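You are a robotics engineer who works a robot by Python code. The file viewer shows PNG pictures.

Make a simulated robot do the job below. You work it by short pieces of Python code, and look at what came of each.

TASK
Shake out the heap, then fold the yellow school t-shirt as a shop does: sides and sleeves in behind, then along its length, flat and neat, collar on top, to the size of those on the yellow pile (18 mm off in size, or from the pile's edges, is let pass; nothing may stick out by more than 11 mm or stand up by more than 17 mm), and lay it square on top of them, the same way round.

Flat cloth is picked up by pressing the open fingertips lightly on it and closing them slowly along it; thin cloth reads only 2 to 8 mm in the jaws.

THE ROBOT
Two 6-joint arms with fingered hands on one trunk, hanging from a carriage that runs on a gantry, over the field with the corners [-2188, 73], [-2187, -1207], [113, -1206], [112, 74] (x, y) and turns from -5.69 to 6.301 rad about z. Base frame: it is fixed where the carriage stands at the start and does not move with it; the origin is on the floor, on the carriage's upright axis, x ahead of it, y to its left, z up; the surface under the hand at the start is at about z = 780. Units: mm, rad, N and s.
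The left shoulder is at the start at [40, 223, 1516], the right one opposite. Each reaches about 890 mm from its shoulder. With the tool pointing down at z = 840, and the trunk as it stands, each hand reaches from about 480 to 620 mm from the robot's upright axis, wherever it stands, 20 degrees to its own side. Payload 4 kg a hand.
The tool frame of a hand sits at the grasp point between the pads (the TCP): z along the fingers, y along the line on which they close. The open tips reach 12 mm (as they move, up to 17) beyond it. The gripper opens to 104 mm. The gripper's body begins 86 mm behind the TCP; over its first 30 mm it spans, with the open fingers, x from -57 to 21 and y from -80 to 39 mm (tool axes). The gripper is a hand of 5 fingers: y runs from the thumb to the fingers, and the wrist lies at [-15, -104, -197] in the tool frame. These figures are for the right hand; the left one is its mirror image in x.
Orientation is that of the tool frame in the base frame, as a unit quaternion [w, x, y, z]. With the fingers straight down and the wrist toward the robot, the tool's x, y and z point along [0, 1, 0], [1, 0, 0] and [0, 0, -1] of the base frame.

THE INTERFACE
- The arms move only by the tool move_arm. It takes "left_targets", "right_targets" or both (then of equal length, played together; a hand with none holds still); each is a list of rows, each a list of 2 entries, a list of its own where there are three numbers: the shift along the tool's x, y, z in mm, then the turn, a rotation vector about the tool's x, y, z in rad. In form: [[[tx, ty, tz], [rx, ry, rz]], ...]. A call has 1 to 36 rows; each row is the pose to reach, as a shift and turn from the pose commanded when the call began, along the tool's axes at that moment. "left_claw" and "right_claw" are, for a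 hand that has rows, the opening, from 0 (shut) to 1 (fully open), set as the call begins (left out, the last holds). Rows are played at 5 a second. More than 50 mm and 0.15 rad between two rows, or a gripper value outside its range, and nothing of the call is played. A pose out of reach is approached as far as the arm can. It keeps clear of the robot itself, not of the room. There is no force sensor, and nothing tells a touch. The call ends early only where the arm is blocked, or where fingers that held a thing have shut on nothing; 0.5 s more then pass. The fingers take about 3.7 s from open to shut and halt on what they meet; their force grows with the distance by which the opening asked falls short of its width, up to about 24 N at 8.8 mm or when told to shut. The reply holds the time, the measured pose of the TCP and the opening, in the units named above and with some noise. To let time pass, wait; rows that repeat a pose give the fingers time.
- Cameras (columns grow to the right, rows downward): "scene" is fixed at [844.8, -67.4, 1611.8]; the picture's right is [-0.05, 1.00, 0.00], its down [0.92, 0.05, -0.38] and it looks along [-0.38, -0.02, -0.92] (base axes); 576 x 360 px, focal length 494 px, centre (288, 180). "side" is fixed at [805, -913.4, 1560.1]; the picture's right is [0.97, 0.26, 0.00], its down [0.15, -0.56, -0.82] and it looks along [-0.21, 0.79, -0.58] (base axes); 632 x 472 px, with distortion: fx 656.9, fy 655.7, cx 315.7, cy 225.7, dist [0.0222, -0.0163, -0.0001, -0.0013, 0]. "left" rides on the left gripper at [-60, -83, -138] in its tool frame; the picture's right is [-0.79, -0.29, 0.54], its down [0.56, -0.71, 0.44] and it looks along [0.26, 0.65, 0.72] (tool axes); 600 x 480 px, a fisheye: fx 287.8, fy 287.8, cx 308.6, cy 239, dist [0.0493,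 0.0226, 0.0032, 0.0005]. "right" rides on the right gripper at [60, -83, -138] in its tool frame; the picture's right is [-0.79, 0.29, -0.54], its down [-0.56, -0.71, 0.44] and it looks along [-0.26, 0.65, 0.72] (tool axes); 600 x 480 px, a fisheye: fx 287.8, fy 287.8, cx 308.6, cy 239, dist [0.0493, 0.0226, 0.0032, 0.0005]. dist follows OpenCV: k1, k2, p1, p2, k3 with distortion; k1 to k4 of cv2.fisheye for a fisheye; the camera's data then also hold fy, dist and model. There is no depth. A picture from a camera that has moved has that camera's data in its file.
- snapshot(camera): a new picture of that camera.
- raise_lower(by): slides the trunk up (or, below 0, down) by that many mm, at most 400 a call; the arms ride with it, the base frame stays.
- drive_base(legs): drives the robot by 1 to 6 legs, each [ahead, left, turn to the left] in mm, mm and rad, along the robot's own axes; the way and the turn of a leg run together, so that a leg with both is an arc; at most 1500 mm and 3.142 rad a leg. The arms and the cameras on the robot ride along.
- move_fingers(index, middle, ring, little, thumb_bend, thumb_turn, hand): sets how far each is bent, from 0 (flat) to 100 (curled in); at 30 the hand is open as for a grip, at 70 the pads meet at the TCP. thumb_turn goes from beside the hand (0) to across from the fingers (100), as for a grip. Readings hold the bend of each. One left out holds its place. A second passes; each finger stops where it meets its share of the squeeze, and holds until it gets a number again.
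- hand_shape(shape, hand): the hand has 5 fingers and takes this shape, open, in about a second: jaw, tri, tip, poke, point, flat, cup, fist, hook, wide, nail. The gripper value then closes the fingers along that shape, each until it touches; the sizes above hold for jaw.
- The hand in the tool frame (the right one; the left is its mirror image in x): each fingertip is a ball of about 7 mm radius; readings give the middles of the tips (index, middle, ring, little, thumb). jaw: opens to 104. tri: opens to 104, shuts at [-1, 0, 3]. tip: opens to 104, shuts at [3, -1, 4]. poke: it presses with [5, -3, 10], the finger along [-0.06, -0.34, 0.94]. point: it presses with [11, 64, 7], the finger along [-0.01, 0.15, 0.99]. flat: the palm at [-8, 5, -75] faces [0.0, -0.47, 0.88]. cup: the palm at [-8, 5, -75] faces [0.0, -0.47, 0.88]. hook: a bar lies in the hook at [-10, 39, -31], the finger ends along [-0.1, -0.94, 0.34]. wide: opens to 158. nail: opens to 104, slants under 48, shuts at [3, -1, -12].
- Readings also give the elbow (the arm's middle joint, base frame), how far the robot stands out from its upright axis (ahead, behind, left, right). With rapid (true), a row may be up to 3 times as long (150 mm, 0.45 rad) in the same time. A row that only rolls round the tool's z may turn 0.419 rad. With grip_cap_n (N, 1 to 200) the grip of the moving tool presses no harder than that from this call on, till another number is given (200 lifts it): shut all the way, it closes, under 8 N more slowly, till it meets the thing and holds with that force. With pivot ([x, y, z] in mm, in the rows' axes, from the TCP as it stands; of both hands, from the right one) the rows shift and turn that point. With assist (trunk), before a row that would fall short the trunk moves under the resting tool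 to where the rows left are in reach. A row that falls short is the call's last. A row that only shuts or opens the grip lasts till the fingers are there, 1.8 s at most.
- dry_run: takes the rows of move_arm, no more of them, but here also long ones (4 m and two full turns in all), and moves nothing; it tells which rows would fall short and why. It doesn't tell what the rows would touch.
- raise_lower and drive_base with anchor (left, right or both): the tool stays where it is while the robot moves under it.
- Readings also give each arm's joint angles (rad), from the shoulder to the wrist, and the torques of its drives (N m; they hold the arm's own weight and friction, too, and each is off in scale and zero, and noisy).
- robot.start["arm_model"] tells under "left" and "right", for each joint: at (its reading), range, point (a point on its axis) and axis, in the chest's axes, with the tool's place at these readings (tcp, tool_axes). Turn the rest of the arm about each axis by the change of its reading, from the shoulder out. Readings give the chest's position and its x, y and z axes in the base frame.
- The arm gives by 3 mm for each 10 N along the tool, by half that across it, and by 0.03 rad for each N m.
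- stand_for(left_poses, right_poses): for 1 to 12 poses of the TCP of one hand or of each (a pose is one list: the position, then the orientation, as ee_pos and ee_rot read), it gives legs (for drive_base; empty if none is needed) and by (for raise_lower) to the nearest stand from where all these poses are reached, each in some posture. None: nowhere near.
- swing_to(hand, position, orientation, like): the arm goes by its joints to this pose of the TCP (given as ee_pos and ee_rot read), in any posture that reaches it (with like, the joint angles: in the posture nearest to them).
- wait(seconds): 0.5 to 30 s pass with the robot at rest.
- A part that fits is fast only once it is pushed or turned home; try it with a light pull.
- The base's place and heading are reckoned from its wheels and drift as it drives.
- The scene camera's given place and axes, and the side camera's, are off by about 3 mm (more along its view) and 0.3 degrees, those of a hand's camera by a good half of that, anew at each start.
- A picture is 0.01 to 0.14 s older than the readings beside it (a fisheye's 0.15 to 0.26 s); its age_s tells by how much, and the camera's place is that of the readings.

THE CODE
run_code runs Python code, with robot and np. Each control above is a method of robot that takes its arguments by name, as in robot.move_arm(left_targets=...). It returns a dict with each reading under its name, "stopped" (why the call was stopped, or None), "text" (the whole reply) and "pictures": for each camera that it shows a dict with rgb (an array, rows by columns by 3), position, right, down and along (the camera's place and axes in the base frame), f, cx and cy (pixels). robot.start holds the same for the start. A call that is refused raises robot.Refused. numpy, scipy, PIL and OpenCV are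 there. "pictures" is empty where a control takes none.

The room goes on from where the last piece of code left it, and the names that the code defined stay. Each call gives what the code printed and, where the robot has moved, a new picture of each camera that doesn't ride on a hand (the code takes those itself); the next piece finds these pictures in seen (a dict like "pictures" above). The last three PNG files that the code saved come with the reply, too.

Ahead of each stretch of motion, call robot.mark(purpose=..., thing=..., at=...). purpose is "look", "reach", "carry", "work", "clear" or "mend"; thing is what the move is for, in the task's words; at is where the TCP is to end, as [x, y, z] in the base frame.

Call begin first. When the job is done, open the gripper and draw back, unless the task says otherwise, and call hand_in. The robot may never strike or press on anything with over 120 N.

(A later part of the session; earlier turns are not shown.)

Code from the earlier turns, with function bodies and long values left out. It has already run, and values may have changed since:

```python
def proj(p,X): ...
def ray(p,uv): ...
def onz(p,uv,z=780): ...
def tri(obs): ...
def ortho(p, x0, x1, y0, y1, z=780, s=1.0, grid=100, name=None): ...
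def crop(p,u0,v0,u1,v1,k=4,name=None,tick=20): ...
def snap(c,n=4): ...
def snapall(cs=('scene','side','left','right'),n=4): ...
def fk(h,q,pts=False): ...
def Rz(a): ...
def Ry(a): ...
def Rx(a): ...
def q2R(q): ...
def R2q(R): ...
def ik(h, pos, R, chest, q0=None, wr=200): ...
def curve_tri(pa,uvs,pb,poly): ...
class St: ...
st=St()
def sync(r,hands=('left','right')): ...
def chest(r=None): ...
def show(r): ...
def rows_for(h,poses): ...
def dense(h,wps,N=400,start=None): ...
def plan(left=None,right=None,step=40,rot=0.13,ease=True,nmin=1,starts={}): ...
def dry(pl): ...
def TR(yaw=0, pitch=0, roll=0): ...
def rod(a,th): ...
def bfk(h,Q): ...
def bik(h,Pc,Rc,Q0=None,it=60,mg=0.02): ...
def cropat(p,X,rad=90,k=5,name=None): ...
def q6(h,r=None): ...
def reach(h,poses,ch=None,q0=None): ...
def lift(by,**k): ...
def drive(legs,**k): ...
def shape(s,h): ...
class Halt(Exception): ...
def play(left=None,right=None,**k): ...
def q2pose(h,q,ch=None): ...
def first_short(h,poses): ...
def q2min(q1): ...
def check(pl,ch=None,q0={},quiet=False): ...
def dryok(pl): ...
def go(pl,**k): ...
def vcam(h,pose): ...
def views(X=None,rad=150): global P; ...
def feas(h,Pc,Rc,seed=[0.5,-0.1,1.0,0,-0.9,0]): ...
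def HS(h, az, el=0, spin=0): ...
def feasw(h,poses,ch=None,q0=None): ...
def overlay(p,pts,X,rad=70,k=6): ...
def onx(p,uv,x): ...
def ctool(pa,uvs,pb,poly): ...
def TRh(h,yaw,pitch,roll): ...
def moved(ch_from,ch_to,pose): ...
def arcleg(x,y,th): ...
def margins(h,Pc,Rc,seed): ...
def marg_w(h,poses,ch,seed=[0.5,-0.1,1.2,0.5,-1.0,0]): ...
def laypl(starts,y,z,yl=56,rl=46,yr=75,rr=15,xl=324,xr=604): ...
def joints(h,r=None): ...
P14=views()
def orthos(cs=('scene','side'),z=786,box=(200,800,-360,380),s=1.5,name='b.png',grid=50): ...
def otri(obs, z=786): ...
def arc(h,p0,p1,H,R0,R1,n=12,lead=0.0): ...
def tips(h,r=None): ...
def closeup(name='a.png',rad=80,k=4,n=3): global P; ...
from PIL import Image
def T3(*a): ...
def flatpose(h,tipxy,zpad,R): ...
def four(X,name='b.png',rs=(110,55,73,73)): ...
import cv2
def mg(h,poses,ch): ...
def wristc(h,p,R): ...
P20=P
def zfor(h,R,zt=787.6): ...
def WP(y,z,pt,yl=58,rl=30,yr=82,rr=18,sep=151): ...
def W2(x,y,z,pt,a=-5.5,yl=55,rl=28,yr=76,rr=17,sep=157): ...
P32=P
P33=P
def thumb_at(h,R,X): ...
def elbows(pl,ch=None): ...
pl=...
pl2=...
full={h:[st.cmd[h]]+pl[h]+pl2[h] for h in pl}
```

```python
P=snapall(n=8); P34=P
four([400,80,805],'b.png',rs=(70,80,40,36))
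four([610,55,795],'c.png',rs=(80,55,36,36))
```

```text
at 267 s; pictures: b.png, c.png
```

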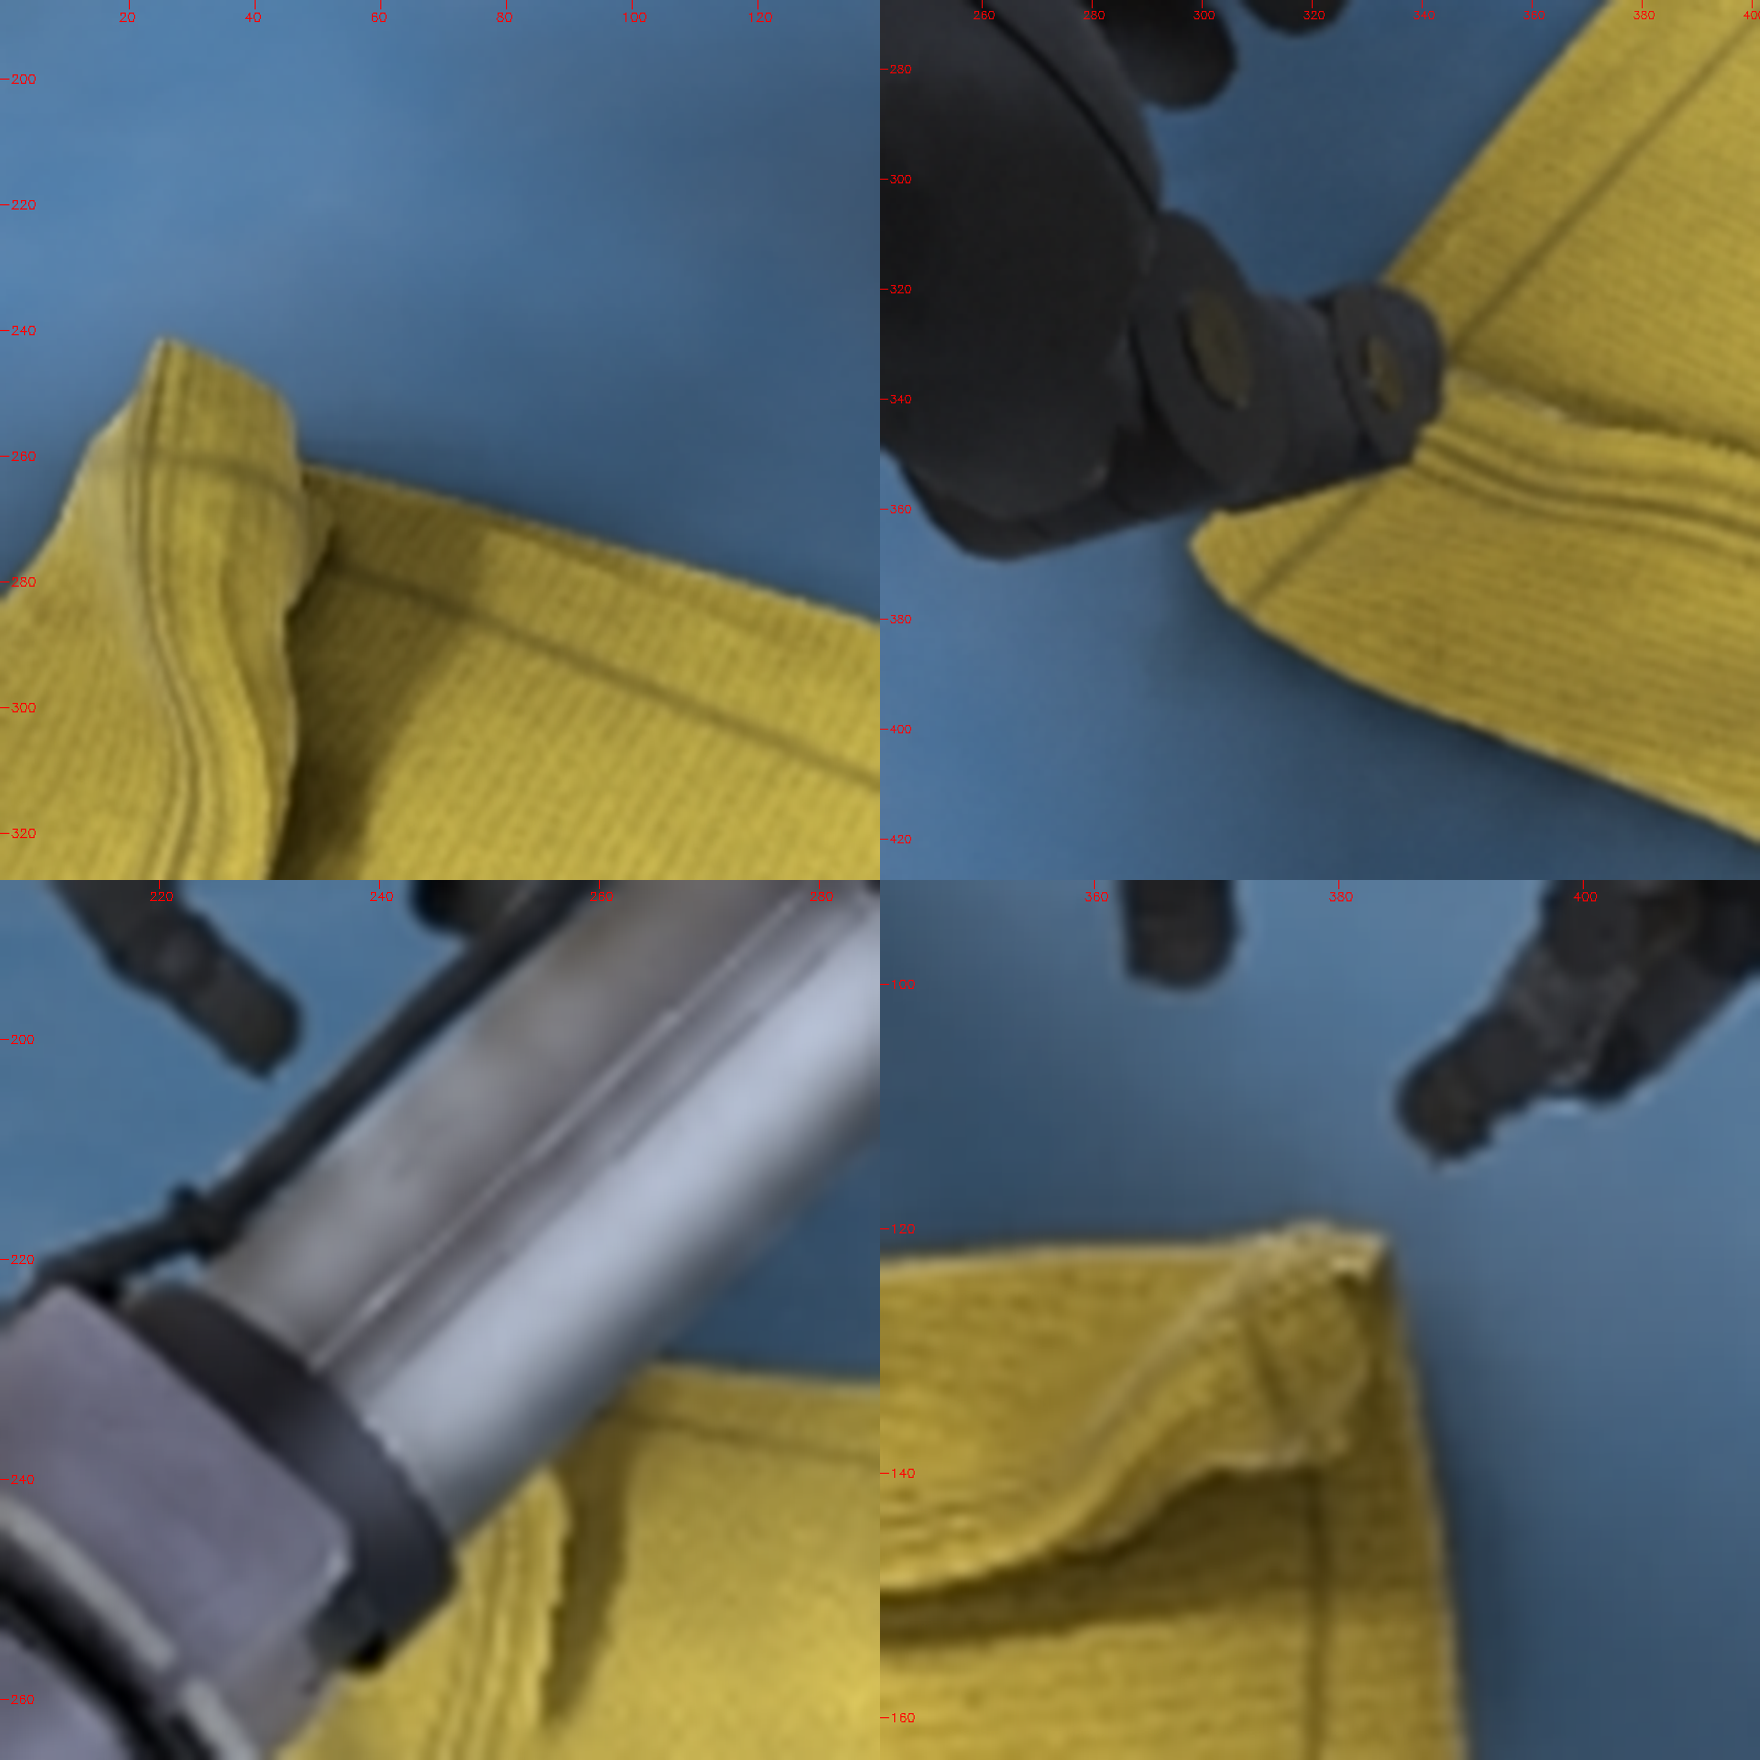

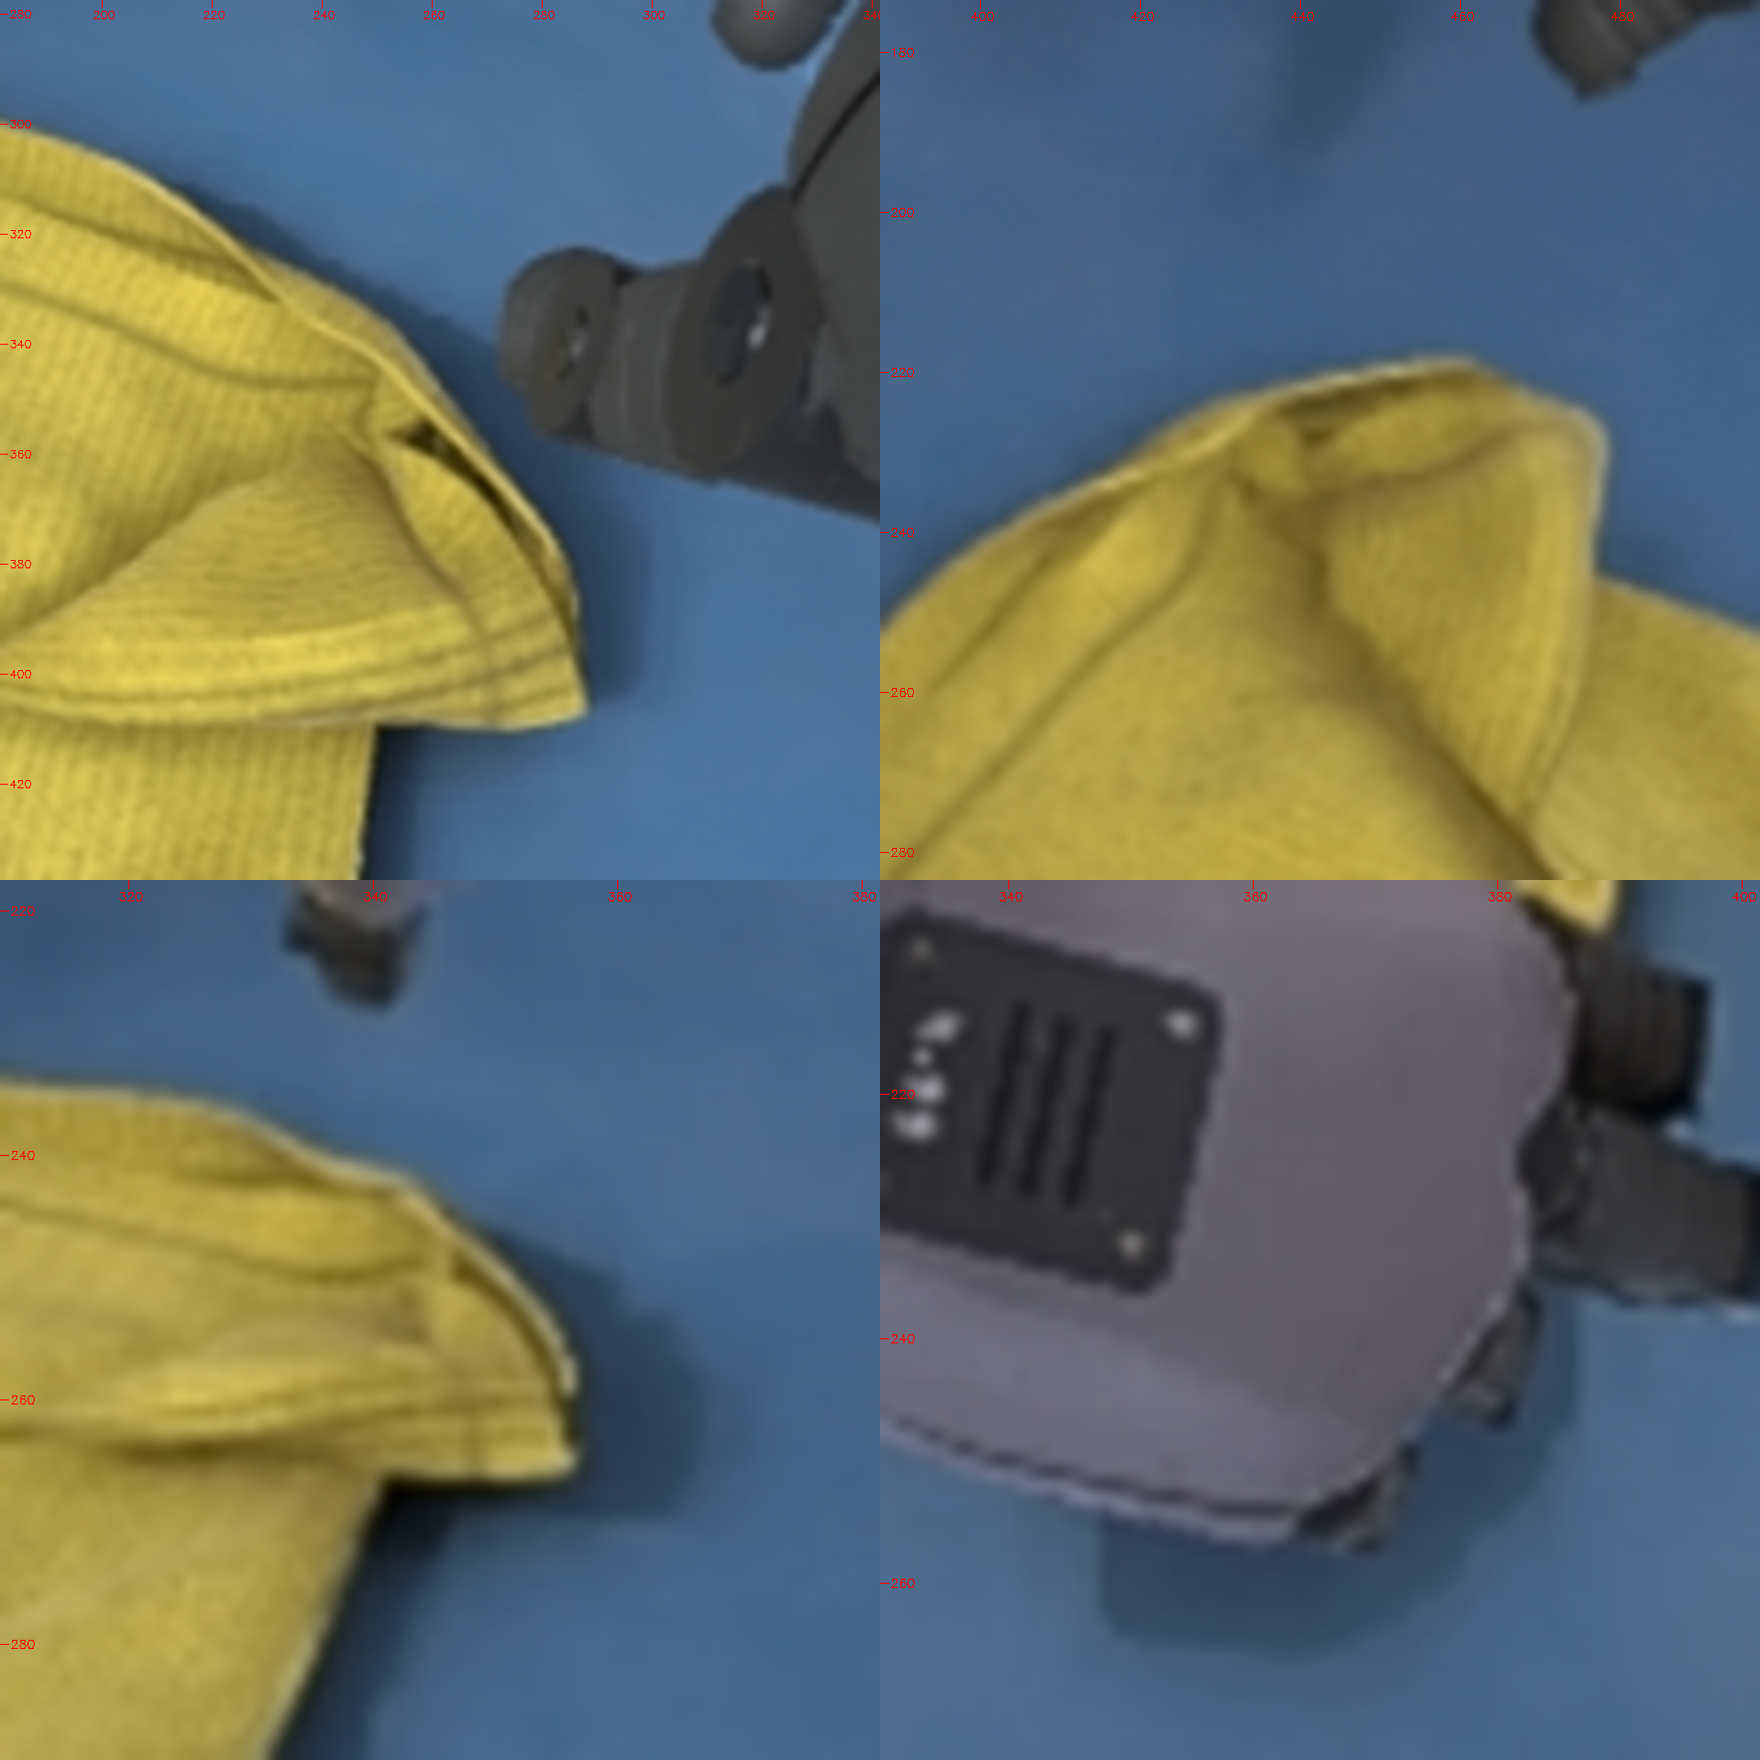

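```python
print('near seam tip',T3(('right',26,241.5),('scene',381,122)))
print('near seam at hemline',T3(('right',22,260.5),('scene',372.5,127)))
print('near inner edge top',T3(('right',45,251),('scene',381.5,133)))
print('near inner hemline',T3(('right',47,267),('scene',377,138)))
print('near seam mid',T3(('right',30,305),('scene',352,142),('left',362,358)))
print('near fold corner',onz(P['left'],(299,367),795),onz(P['scene'],(384,121),795))
print('far tip low',T3(('right',288,407),('side',356.7,266)))
print('far seam tip',T3(('right',285.5,396),('side',356,261),('left',476,226)))
print('far seam hemline',T3(('right',269.5,399),('side',347.5,261.5)))
print('far crease',T3(('right',247,356),('side',344,250.5),('left',432,234)))
print('far flap edge',T3(('right',178,402),('side',313,262.5),('left',469,279)))
```

```text
near seam tip (array([395.3,  78.6, 823. ]), [1.5, 1.5])
near seam at hemline (array([403. ,  63.4, 818.5]), [2.4, 2.4])
near inner edge top (array([414.1,  79.7, 818.4]), [2.6, 2.6])
near inner hemline (array([418.4,  73.4, 807.3]), [3.0, 3.0])
near seam mid (array([417.9,  41. , 792.7]), [3.4, 12.0, 9.5])
near fold corner [377.302  88.886 795.   ] [378.573  89.969 795.   ]
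far tip low (array([634.7,  16.7, 799.1]), [3.5, 3.5])
far seam tip (array([630.6,  21.7, 803.9]), [2.7, 5.7, 3.9])
far seam hemline (array([617.2,  18.2, 805.5]), [2.9, 2.9])
far crease (array([600.1,  63.4, 791.4]), [6.1, 4.9, 2.1])
far flap edge (array([552. ,   5.1, 796.4]), [1.5, 6.8, 5.6])
at 267 s; pictures: none, as the robot has not moved
```

```python
P=snapall(cs=('scene','side'),n=16)
def enh(im):
    g=im.astype(float); l=g.mean(2); lo,hi=np.percentile(l,[1,99.5]); 
    b=cv2.GaussianBlur(g,(0,0),12); g=g+0.8*(g-b)
    return np.clip((g-lo*0.8)/(hi-lo*0.8)*235,0,255).astype(np.uint8)
Image.fromarray(enh(cropat(P['side'],[485,-280,800],50,16))).save('a.png')
Image.fromarray(enh(cropat(P['scene'],[485,-270,800],48,16))).save('b.png')
Pz=P
Image.fromarray(enh(cropat(P33['right'],[485,-280,800],10,2))).save('/tmp/x.png')
```

```text
at 267 s; pictures: a.png, b.png, x.png
```

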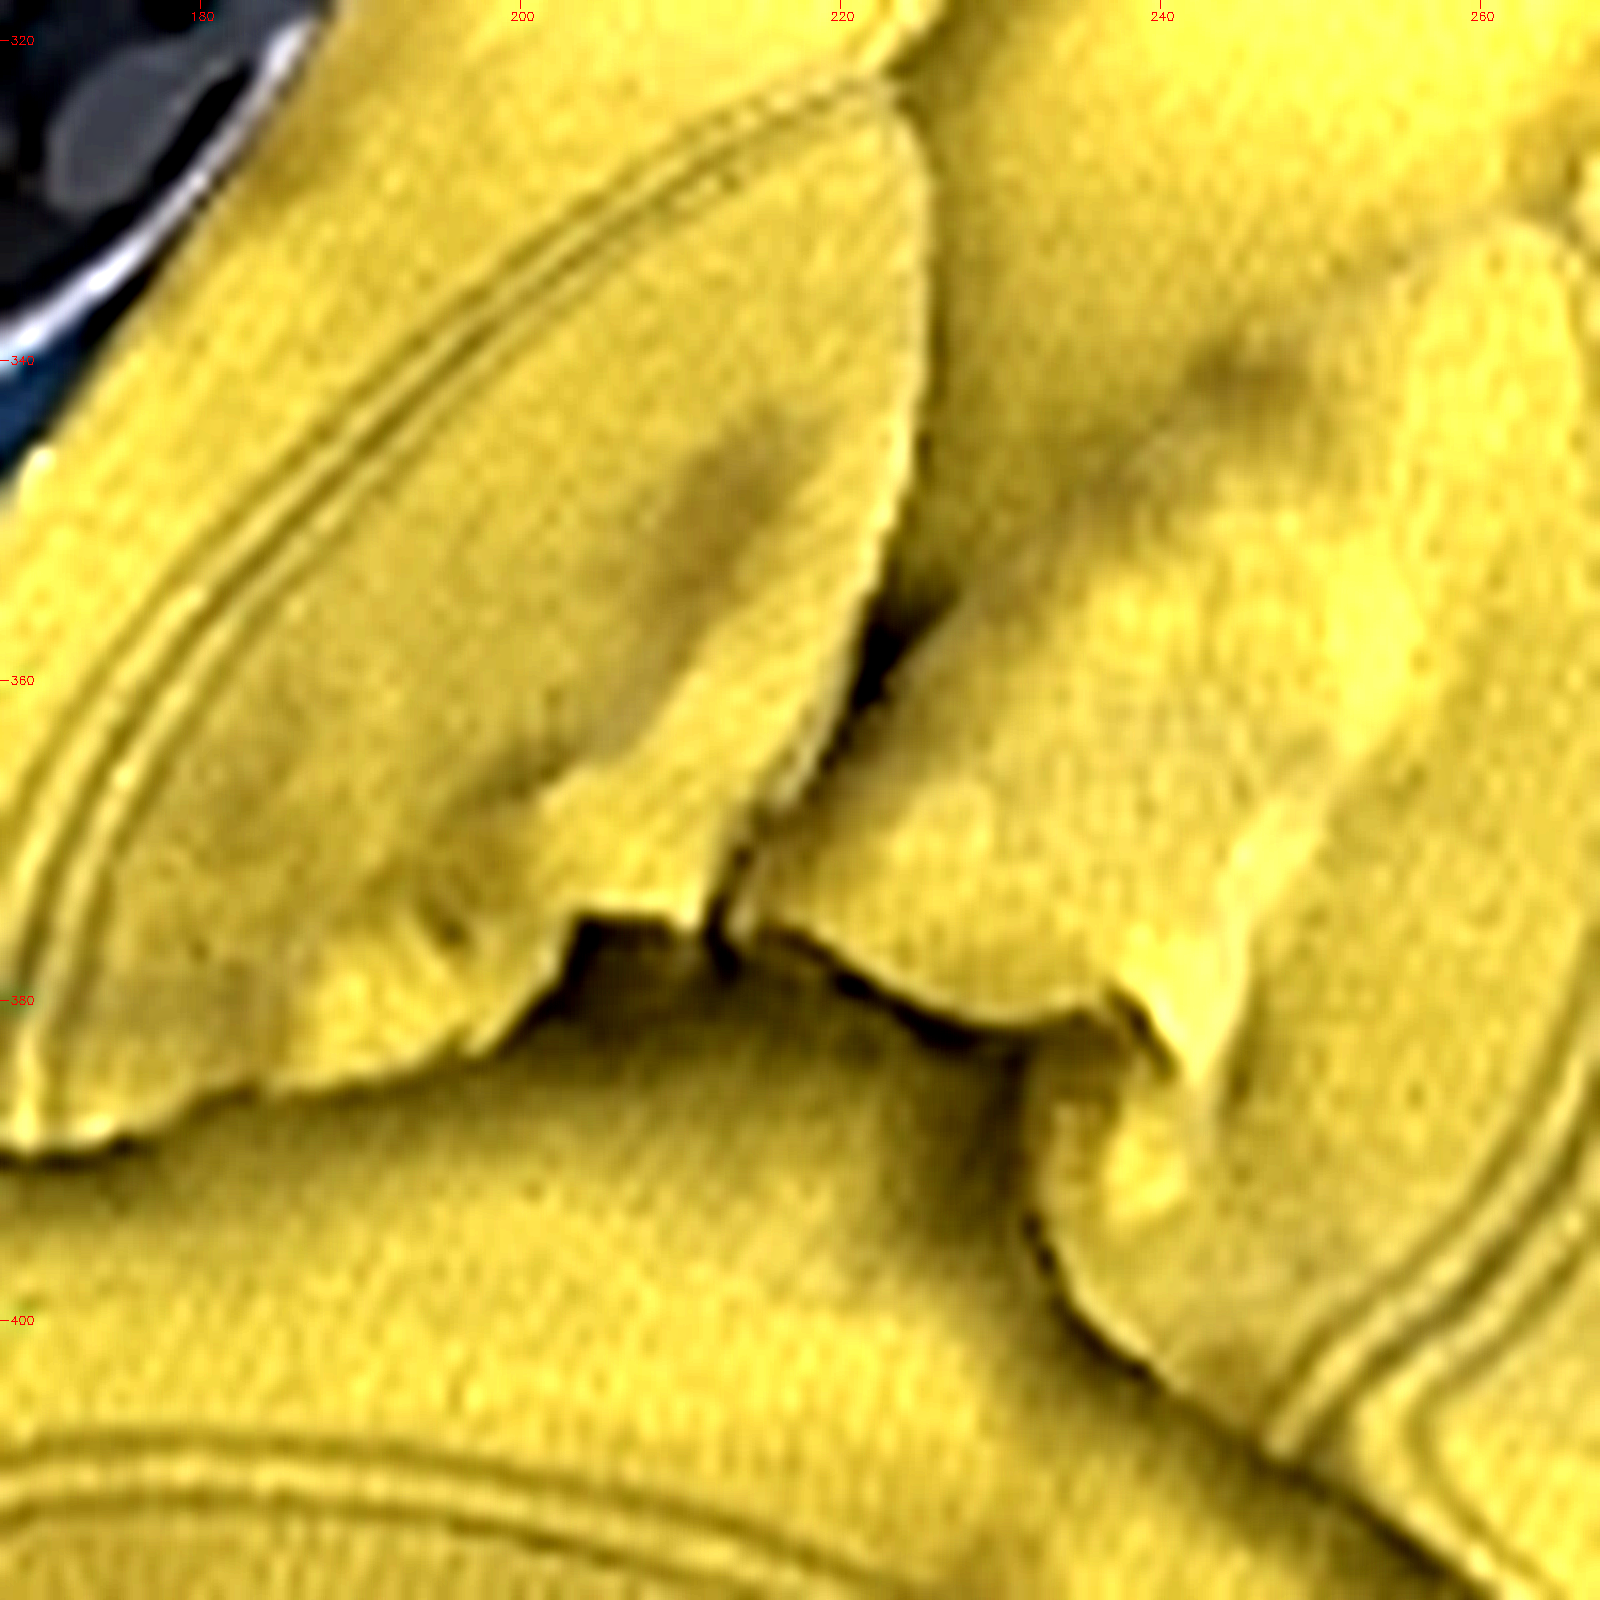

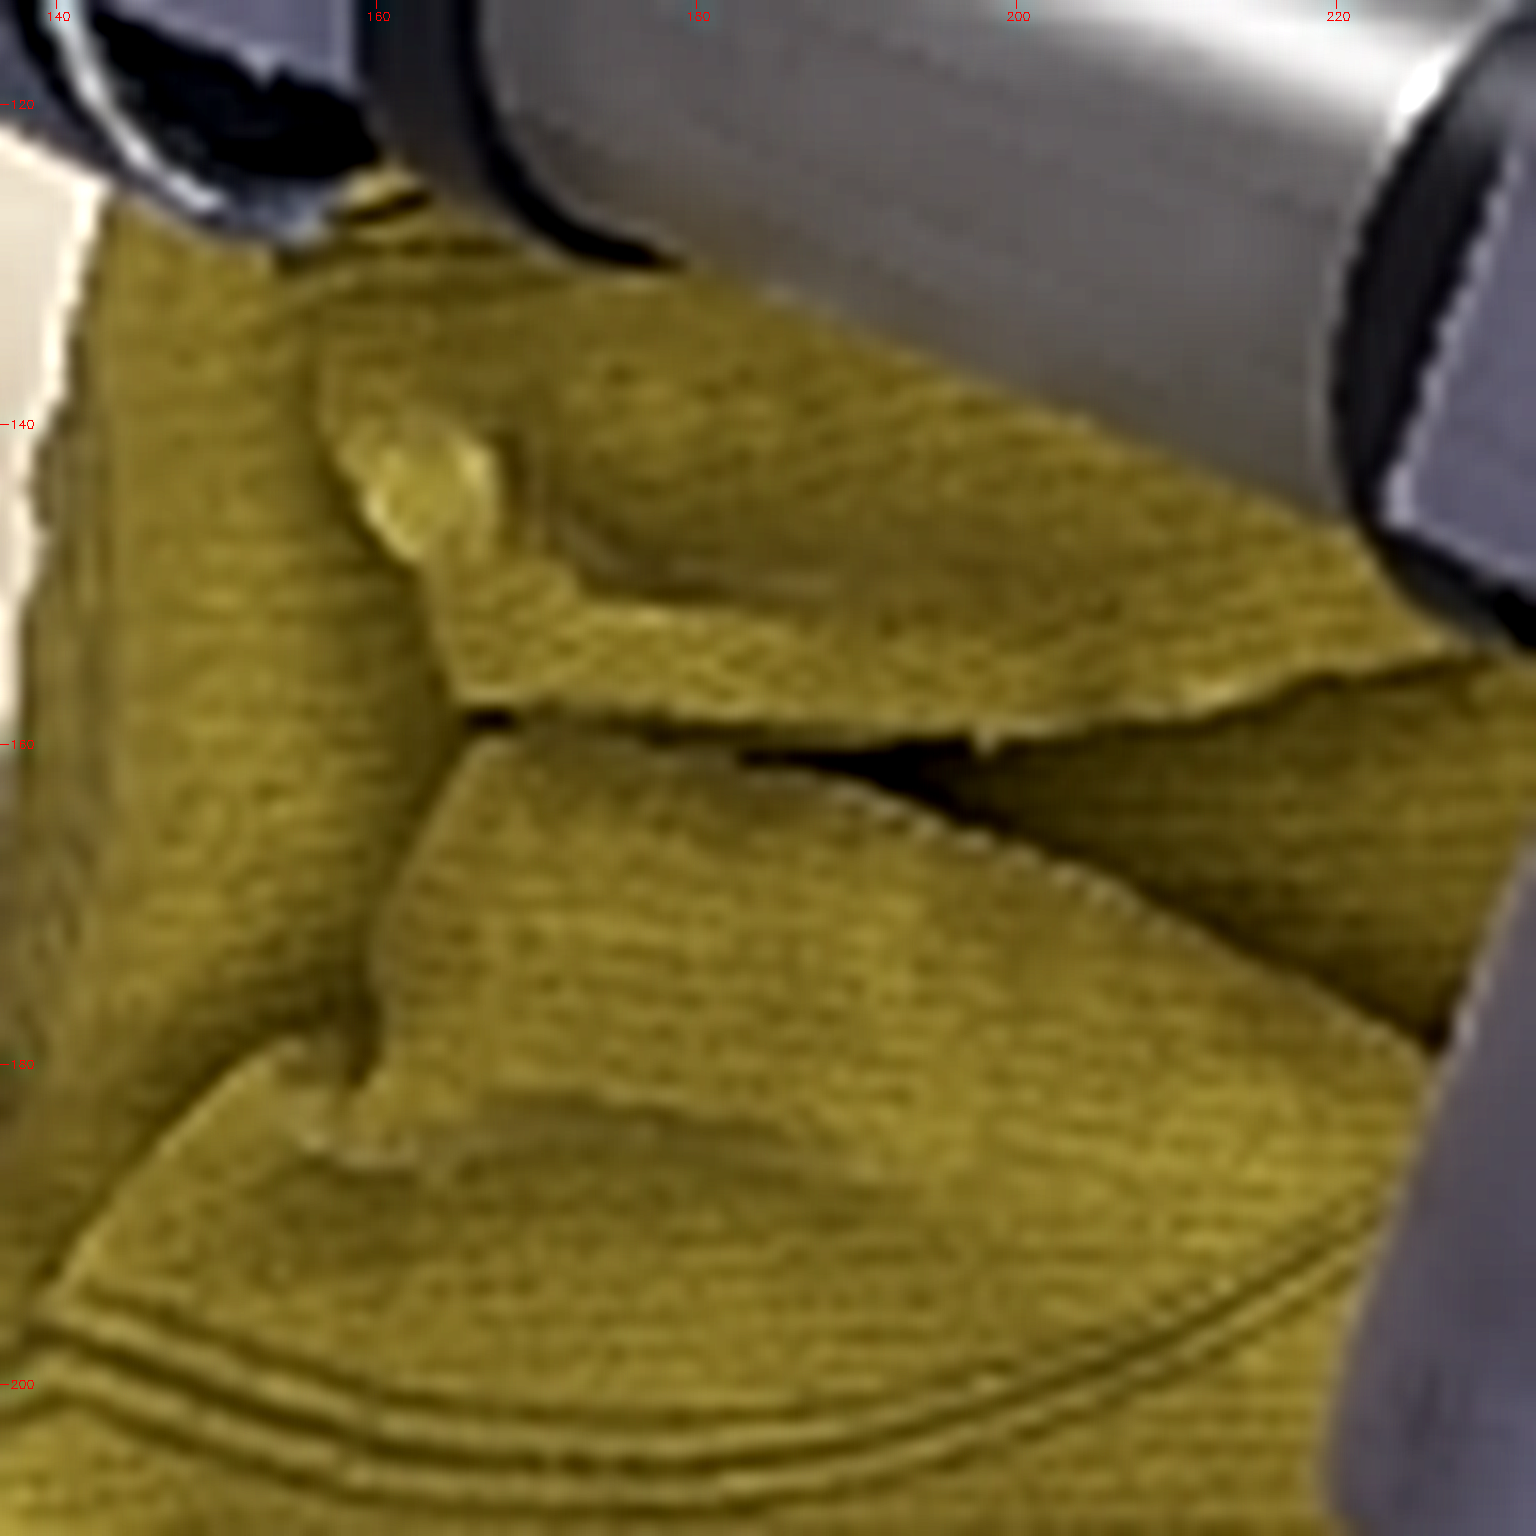

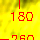

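```python
print('near roll tip',T3(('side',210.5,375),('scene',165,157)))
print('far roll tip',T3(('side',214,375.5),('scene',167,160)))
print('far pleat',T3(('side',237,379.5),('scene',159,182)))
print('near pleat',T3(('side',204,374.5),('scene',163,149)))
print('far armhole top',T3(('side',247,408),('scene',141,194.5)))
print('far low',T3(('side',232,394),('scene',153,179)))
def hp(im,s1,s2):
    g=im.astype(np.float32).mean(2)+1
    return cv2.GaussianBlur(g,(0,0),s1)/cv2.GaussianBlur(g,(0,0),s2)-1
def sweep(pics,box,zs,s=1.5,win=9,s1=0.7,s2=5,pairs=None):
    C=[]
    for z in zs:
        I=[hp(ortho(p,*box,z=z,s=s,grid=0),s1,s2) for p in pics]
        c=0;n=0
        for i,j in (pairs or [(i,j) for i in range(len(I)) for j in range(i)]):
            a,b=np.clip(I[i],-.08,.08),np.clip(I[j],-.08,.08); G=lambda x:cv2.GaussianBlur(x,(0,0),win)
            c=c+G(a*b)/np.sqrt(G(a*a)*G(b*b)+1e-10);n+=1
        C.append(c/n)
    C=np.array(C); return np.array(zs)[C.argmax(0)],C.max(0)
def showh(H,Q,box,s,name,lo=780,hi=840,qmin=0.15):
    im=cv2.applyColorMap(np.clip((H-lo)/(hi-lo)*255,0,255).astype(np.uint8),cv2.COLORMAP_JET)[...,::-1].copy(); im[Q<qmin]=0
    k=max(1,int(round(3/s))); im=cv2.resize(im,None,fx=k,fy=k,interpolation=cv2.INTER_NEAREST)
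    for x in np.arange(box[0]+10,box[1],20):
        for y in np.arange(box[2]+10,box[3],20):
            i,j=int((box[3]-y)*s),int((x-box[0])*s)
            if Q[i,j]>qmin: cv2.putText(im,str(int(H[i,j]-780.6)),(j*k-8,i*k+4),0,0.45,(0,0,0),1)
    for x in np.arange(np.ceil(box[0]/50)*50,box[1],50): cv2.putText(im,str(int(x)),(int((x-box[0])*s*k),12),0,0.45,(255,255,255),1)
    for y in np.arange(np.ceil(box[2]/50)*50,box[3],50): cv2.putText(im,str(int(y)),(0,int((box[3]-y)*s*k)),0,0.45,(255,255,255),1)
    if name: Image.fromarray(im).save(name)
    return im
box=(360,640,-400,-120)
H,Q=sweep([P33['right'],P32['right'],P32['left'],P33['scene']],box,np.arange(780,840,1.0))
showh(H,Q,box,1.5,'a.png',qmin=0.08)
```

```text
near roll tip (array([ 482.2, -305. ,  812.9]), [0.6, 0.6])
far roll tip (array([ 486.2, -301.7,  809.3]), [0.5, 0.5])
far pleat (array([ 528.5, -307.6,  817. ]), [2.8, 2.8])
near pleat (array([ 471.7, -309.3,  817.5]), [3.2, 3.2])
far armhole top (array([ 551.2, -340. ,  801.2]), [0.8, 0.8])
far low (array([ 521.9, -322.9,  803.1]), [0.9, 0.9])
at 267 s; pictures: a.png
```

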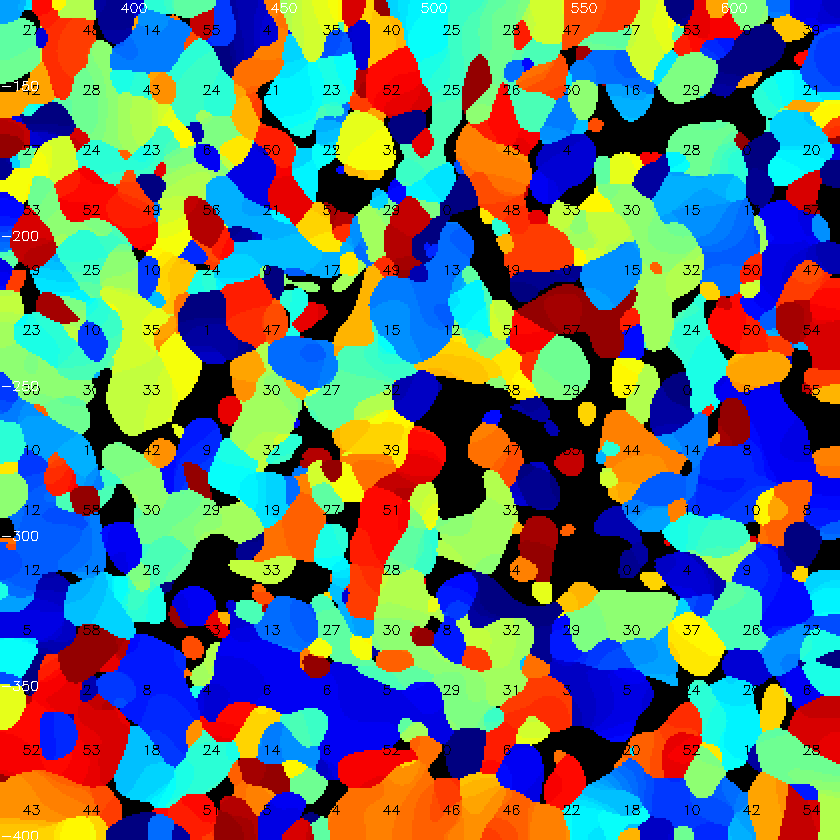

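```python
ims=[]
for i in range(0,33):
    p=globals().get('P%d'%i)
    if isinstance(p,dict) and 'side' in p:
        im=ortho(p['side'],200,850,-400,380,z=785,s=0.42,grid=0).copy(); cv2.putText(im,str(i),(5,20),0,0.7,(255,0,0),2); ims.append(im)
while len(ims)%7: ims.append(ims[0]*0)
Image.fromarray(np.vstack([np.hstack(ims[i:i+7]) for i in range(0,len(ims),7)])).save('a.png')
```

```text
at 267 s; pictures: a.png
```

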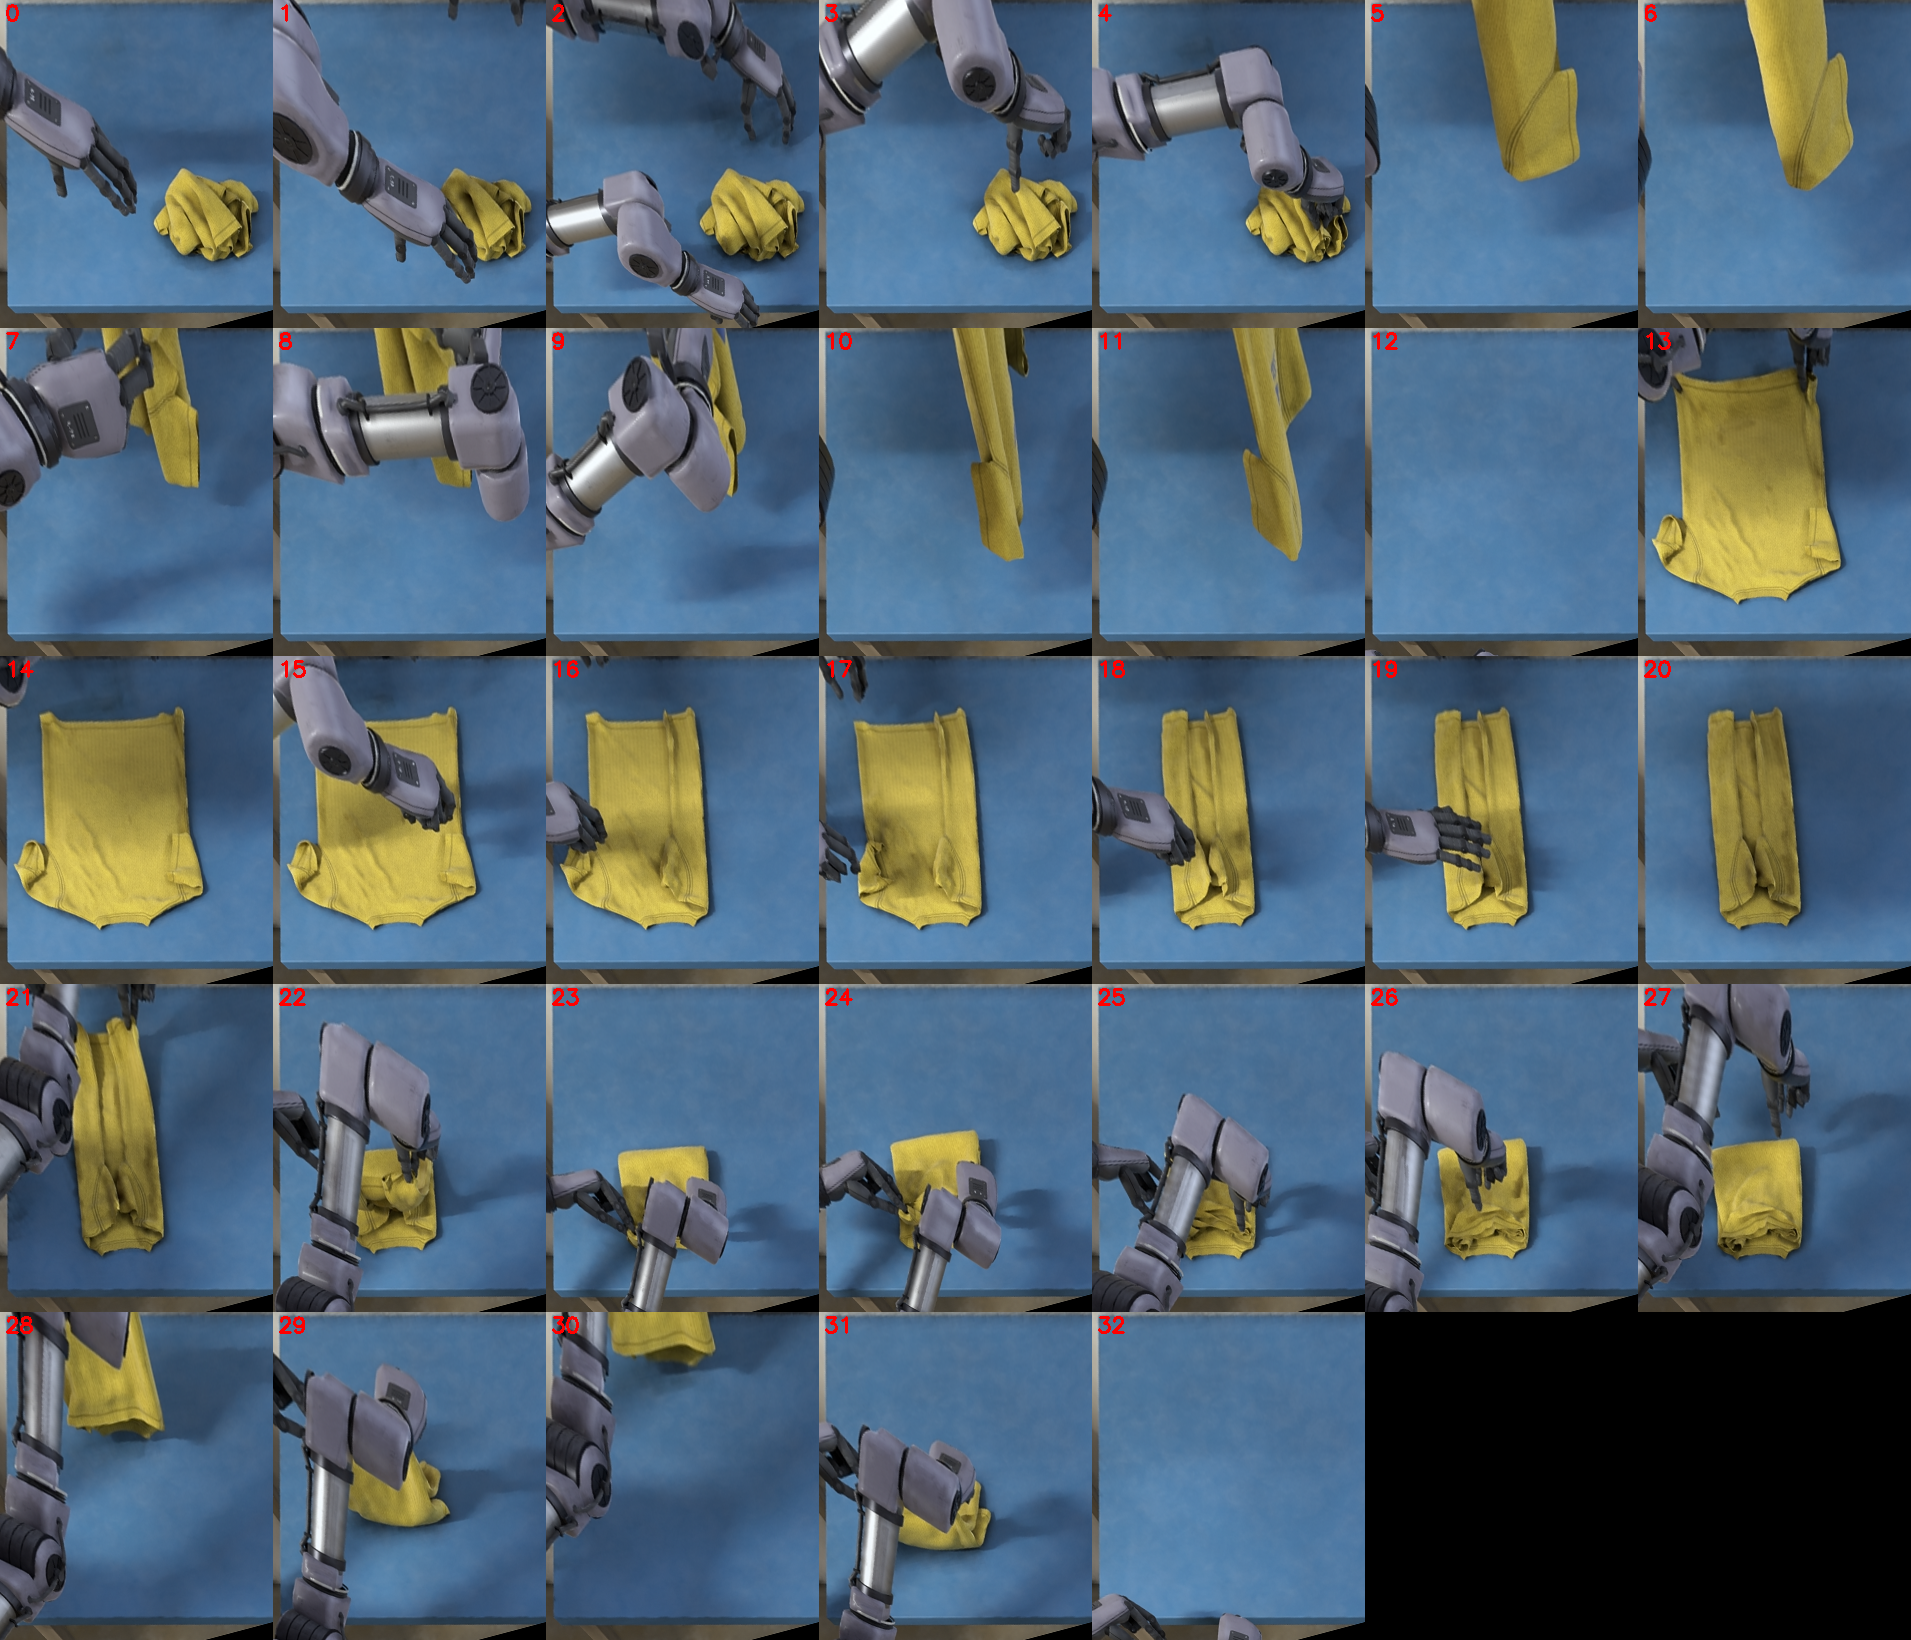

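```python
Image.fromarray(np.hstack([ortho(P14[c],210,730,-300,290,z=788,s=1.9,grid=50) for c in ('scene','side')])).save('a.png')
Image.fromarray(np.hstack([ortho(P20[c],330,650,-300,290,z=790,s=2,grid=50) for c in ('scene','side')])).save('b.png')
```

```text
at 267 s; pictures: a.png, b.png
```

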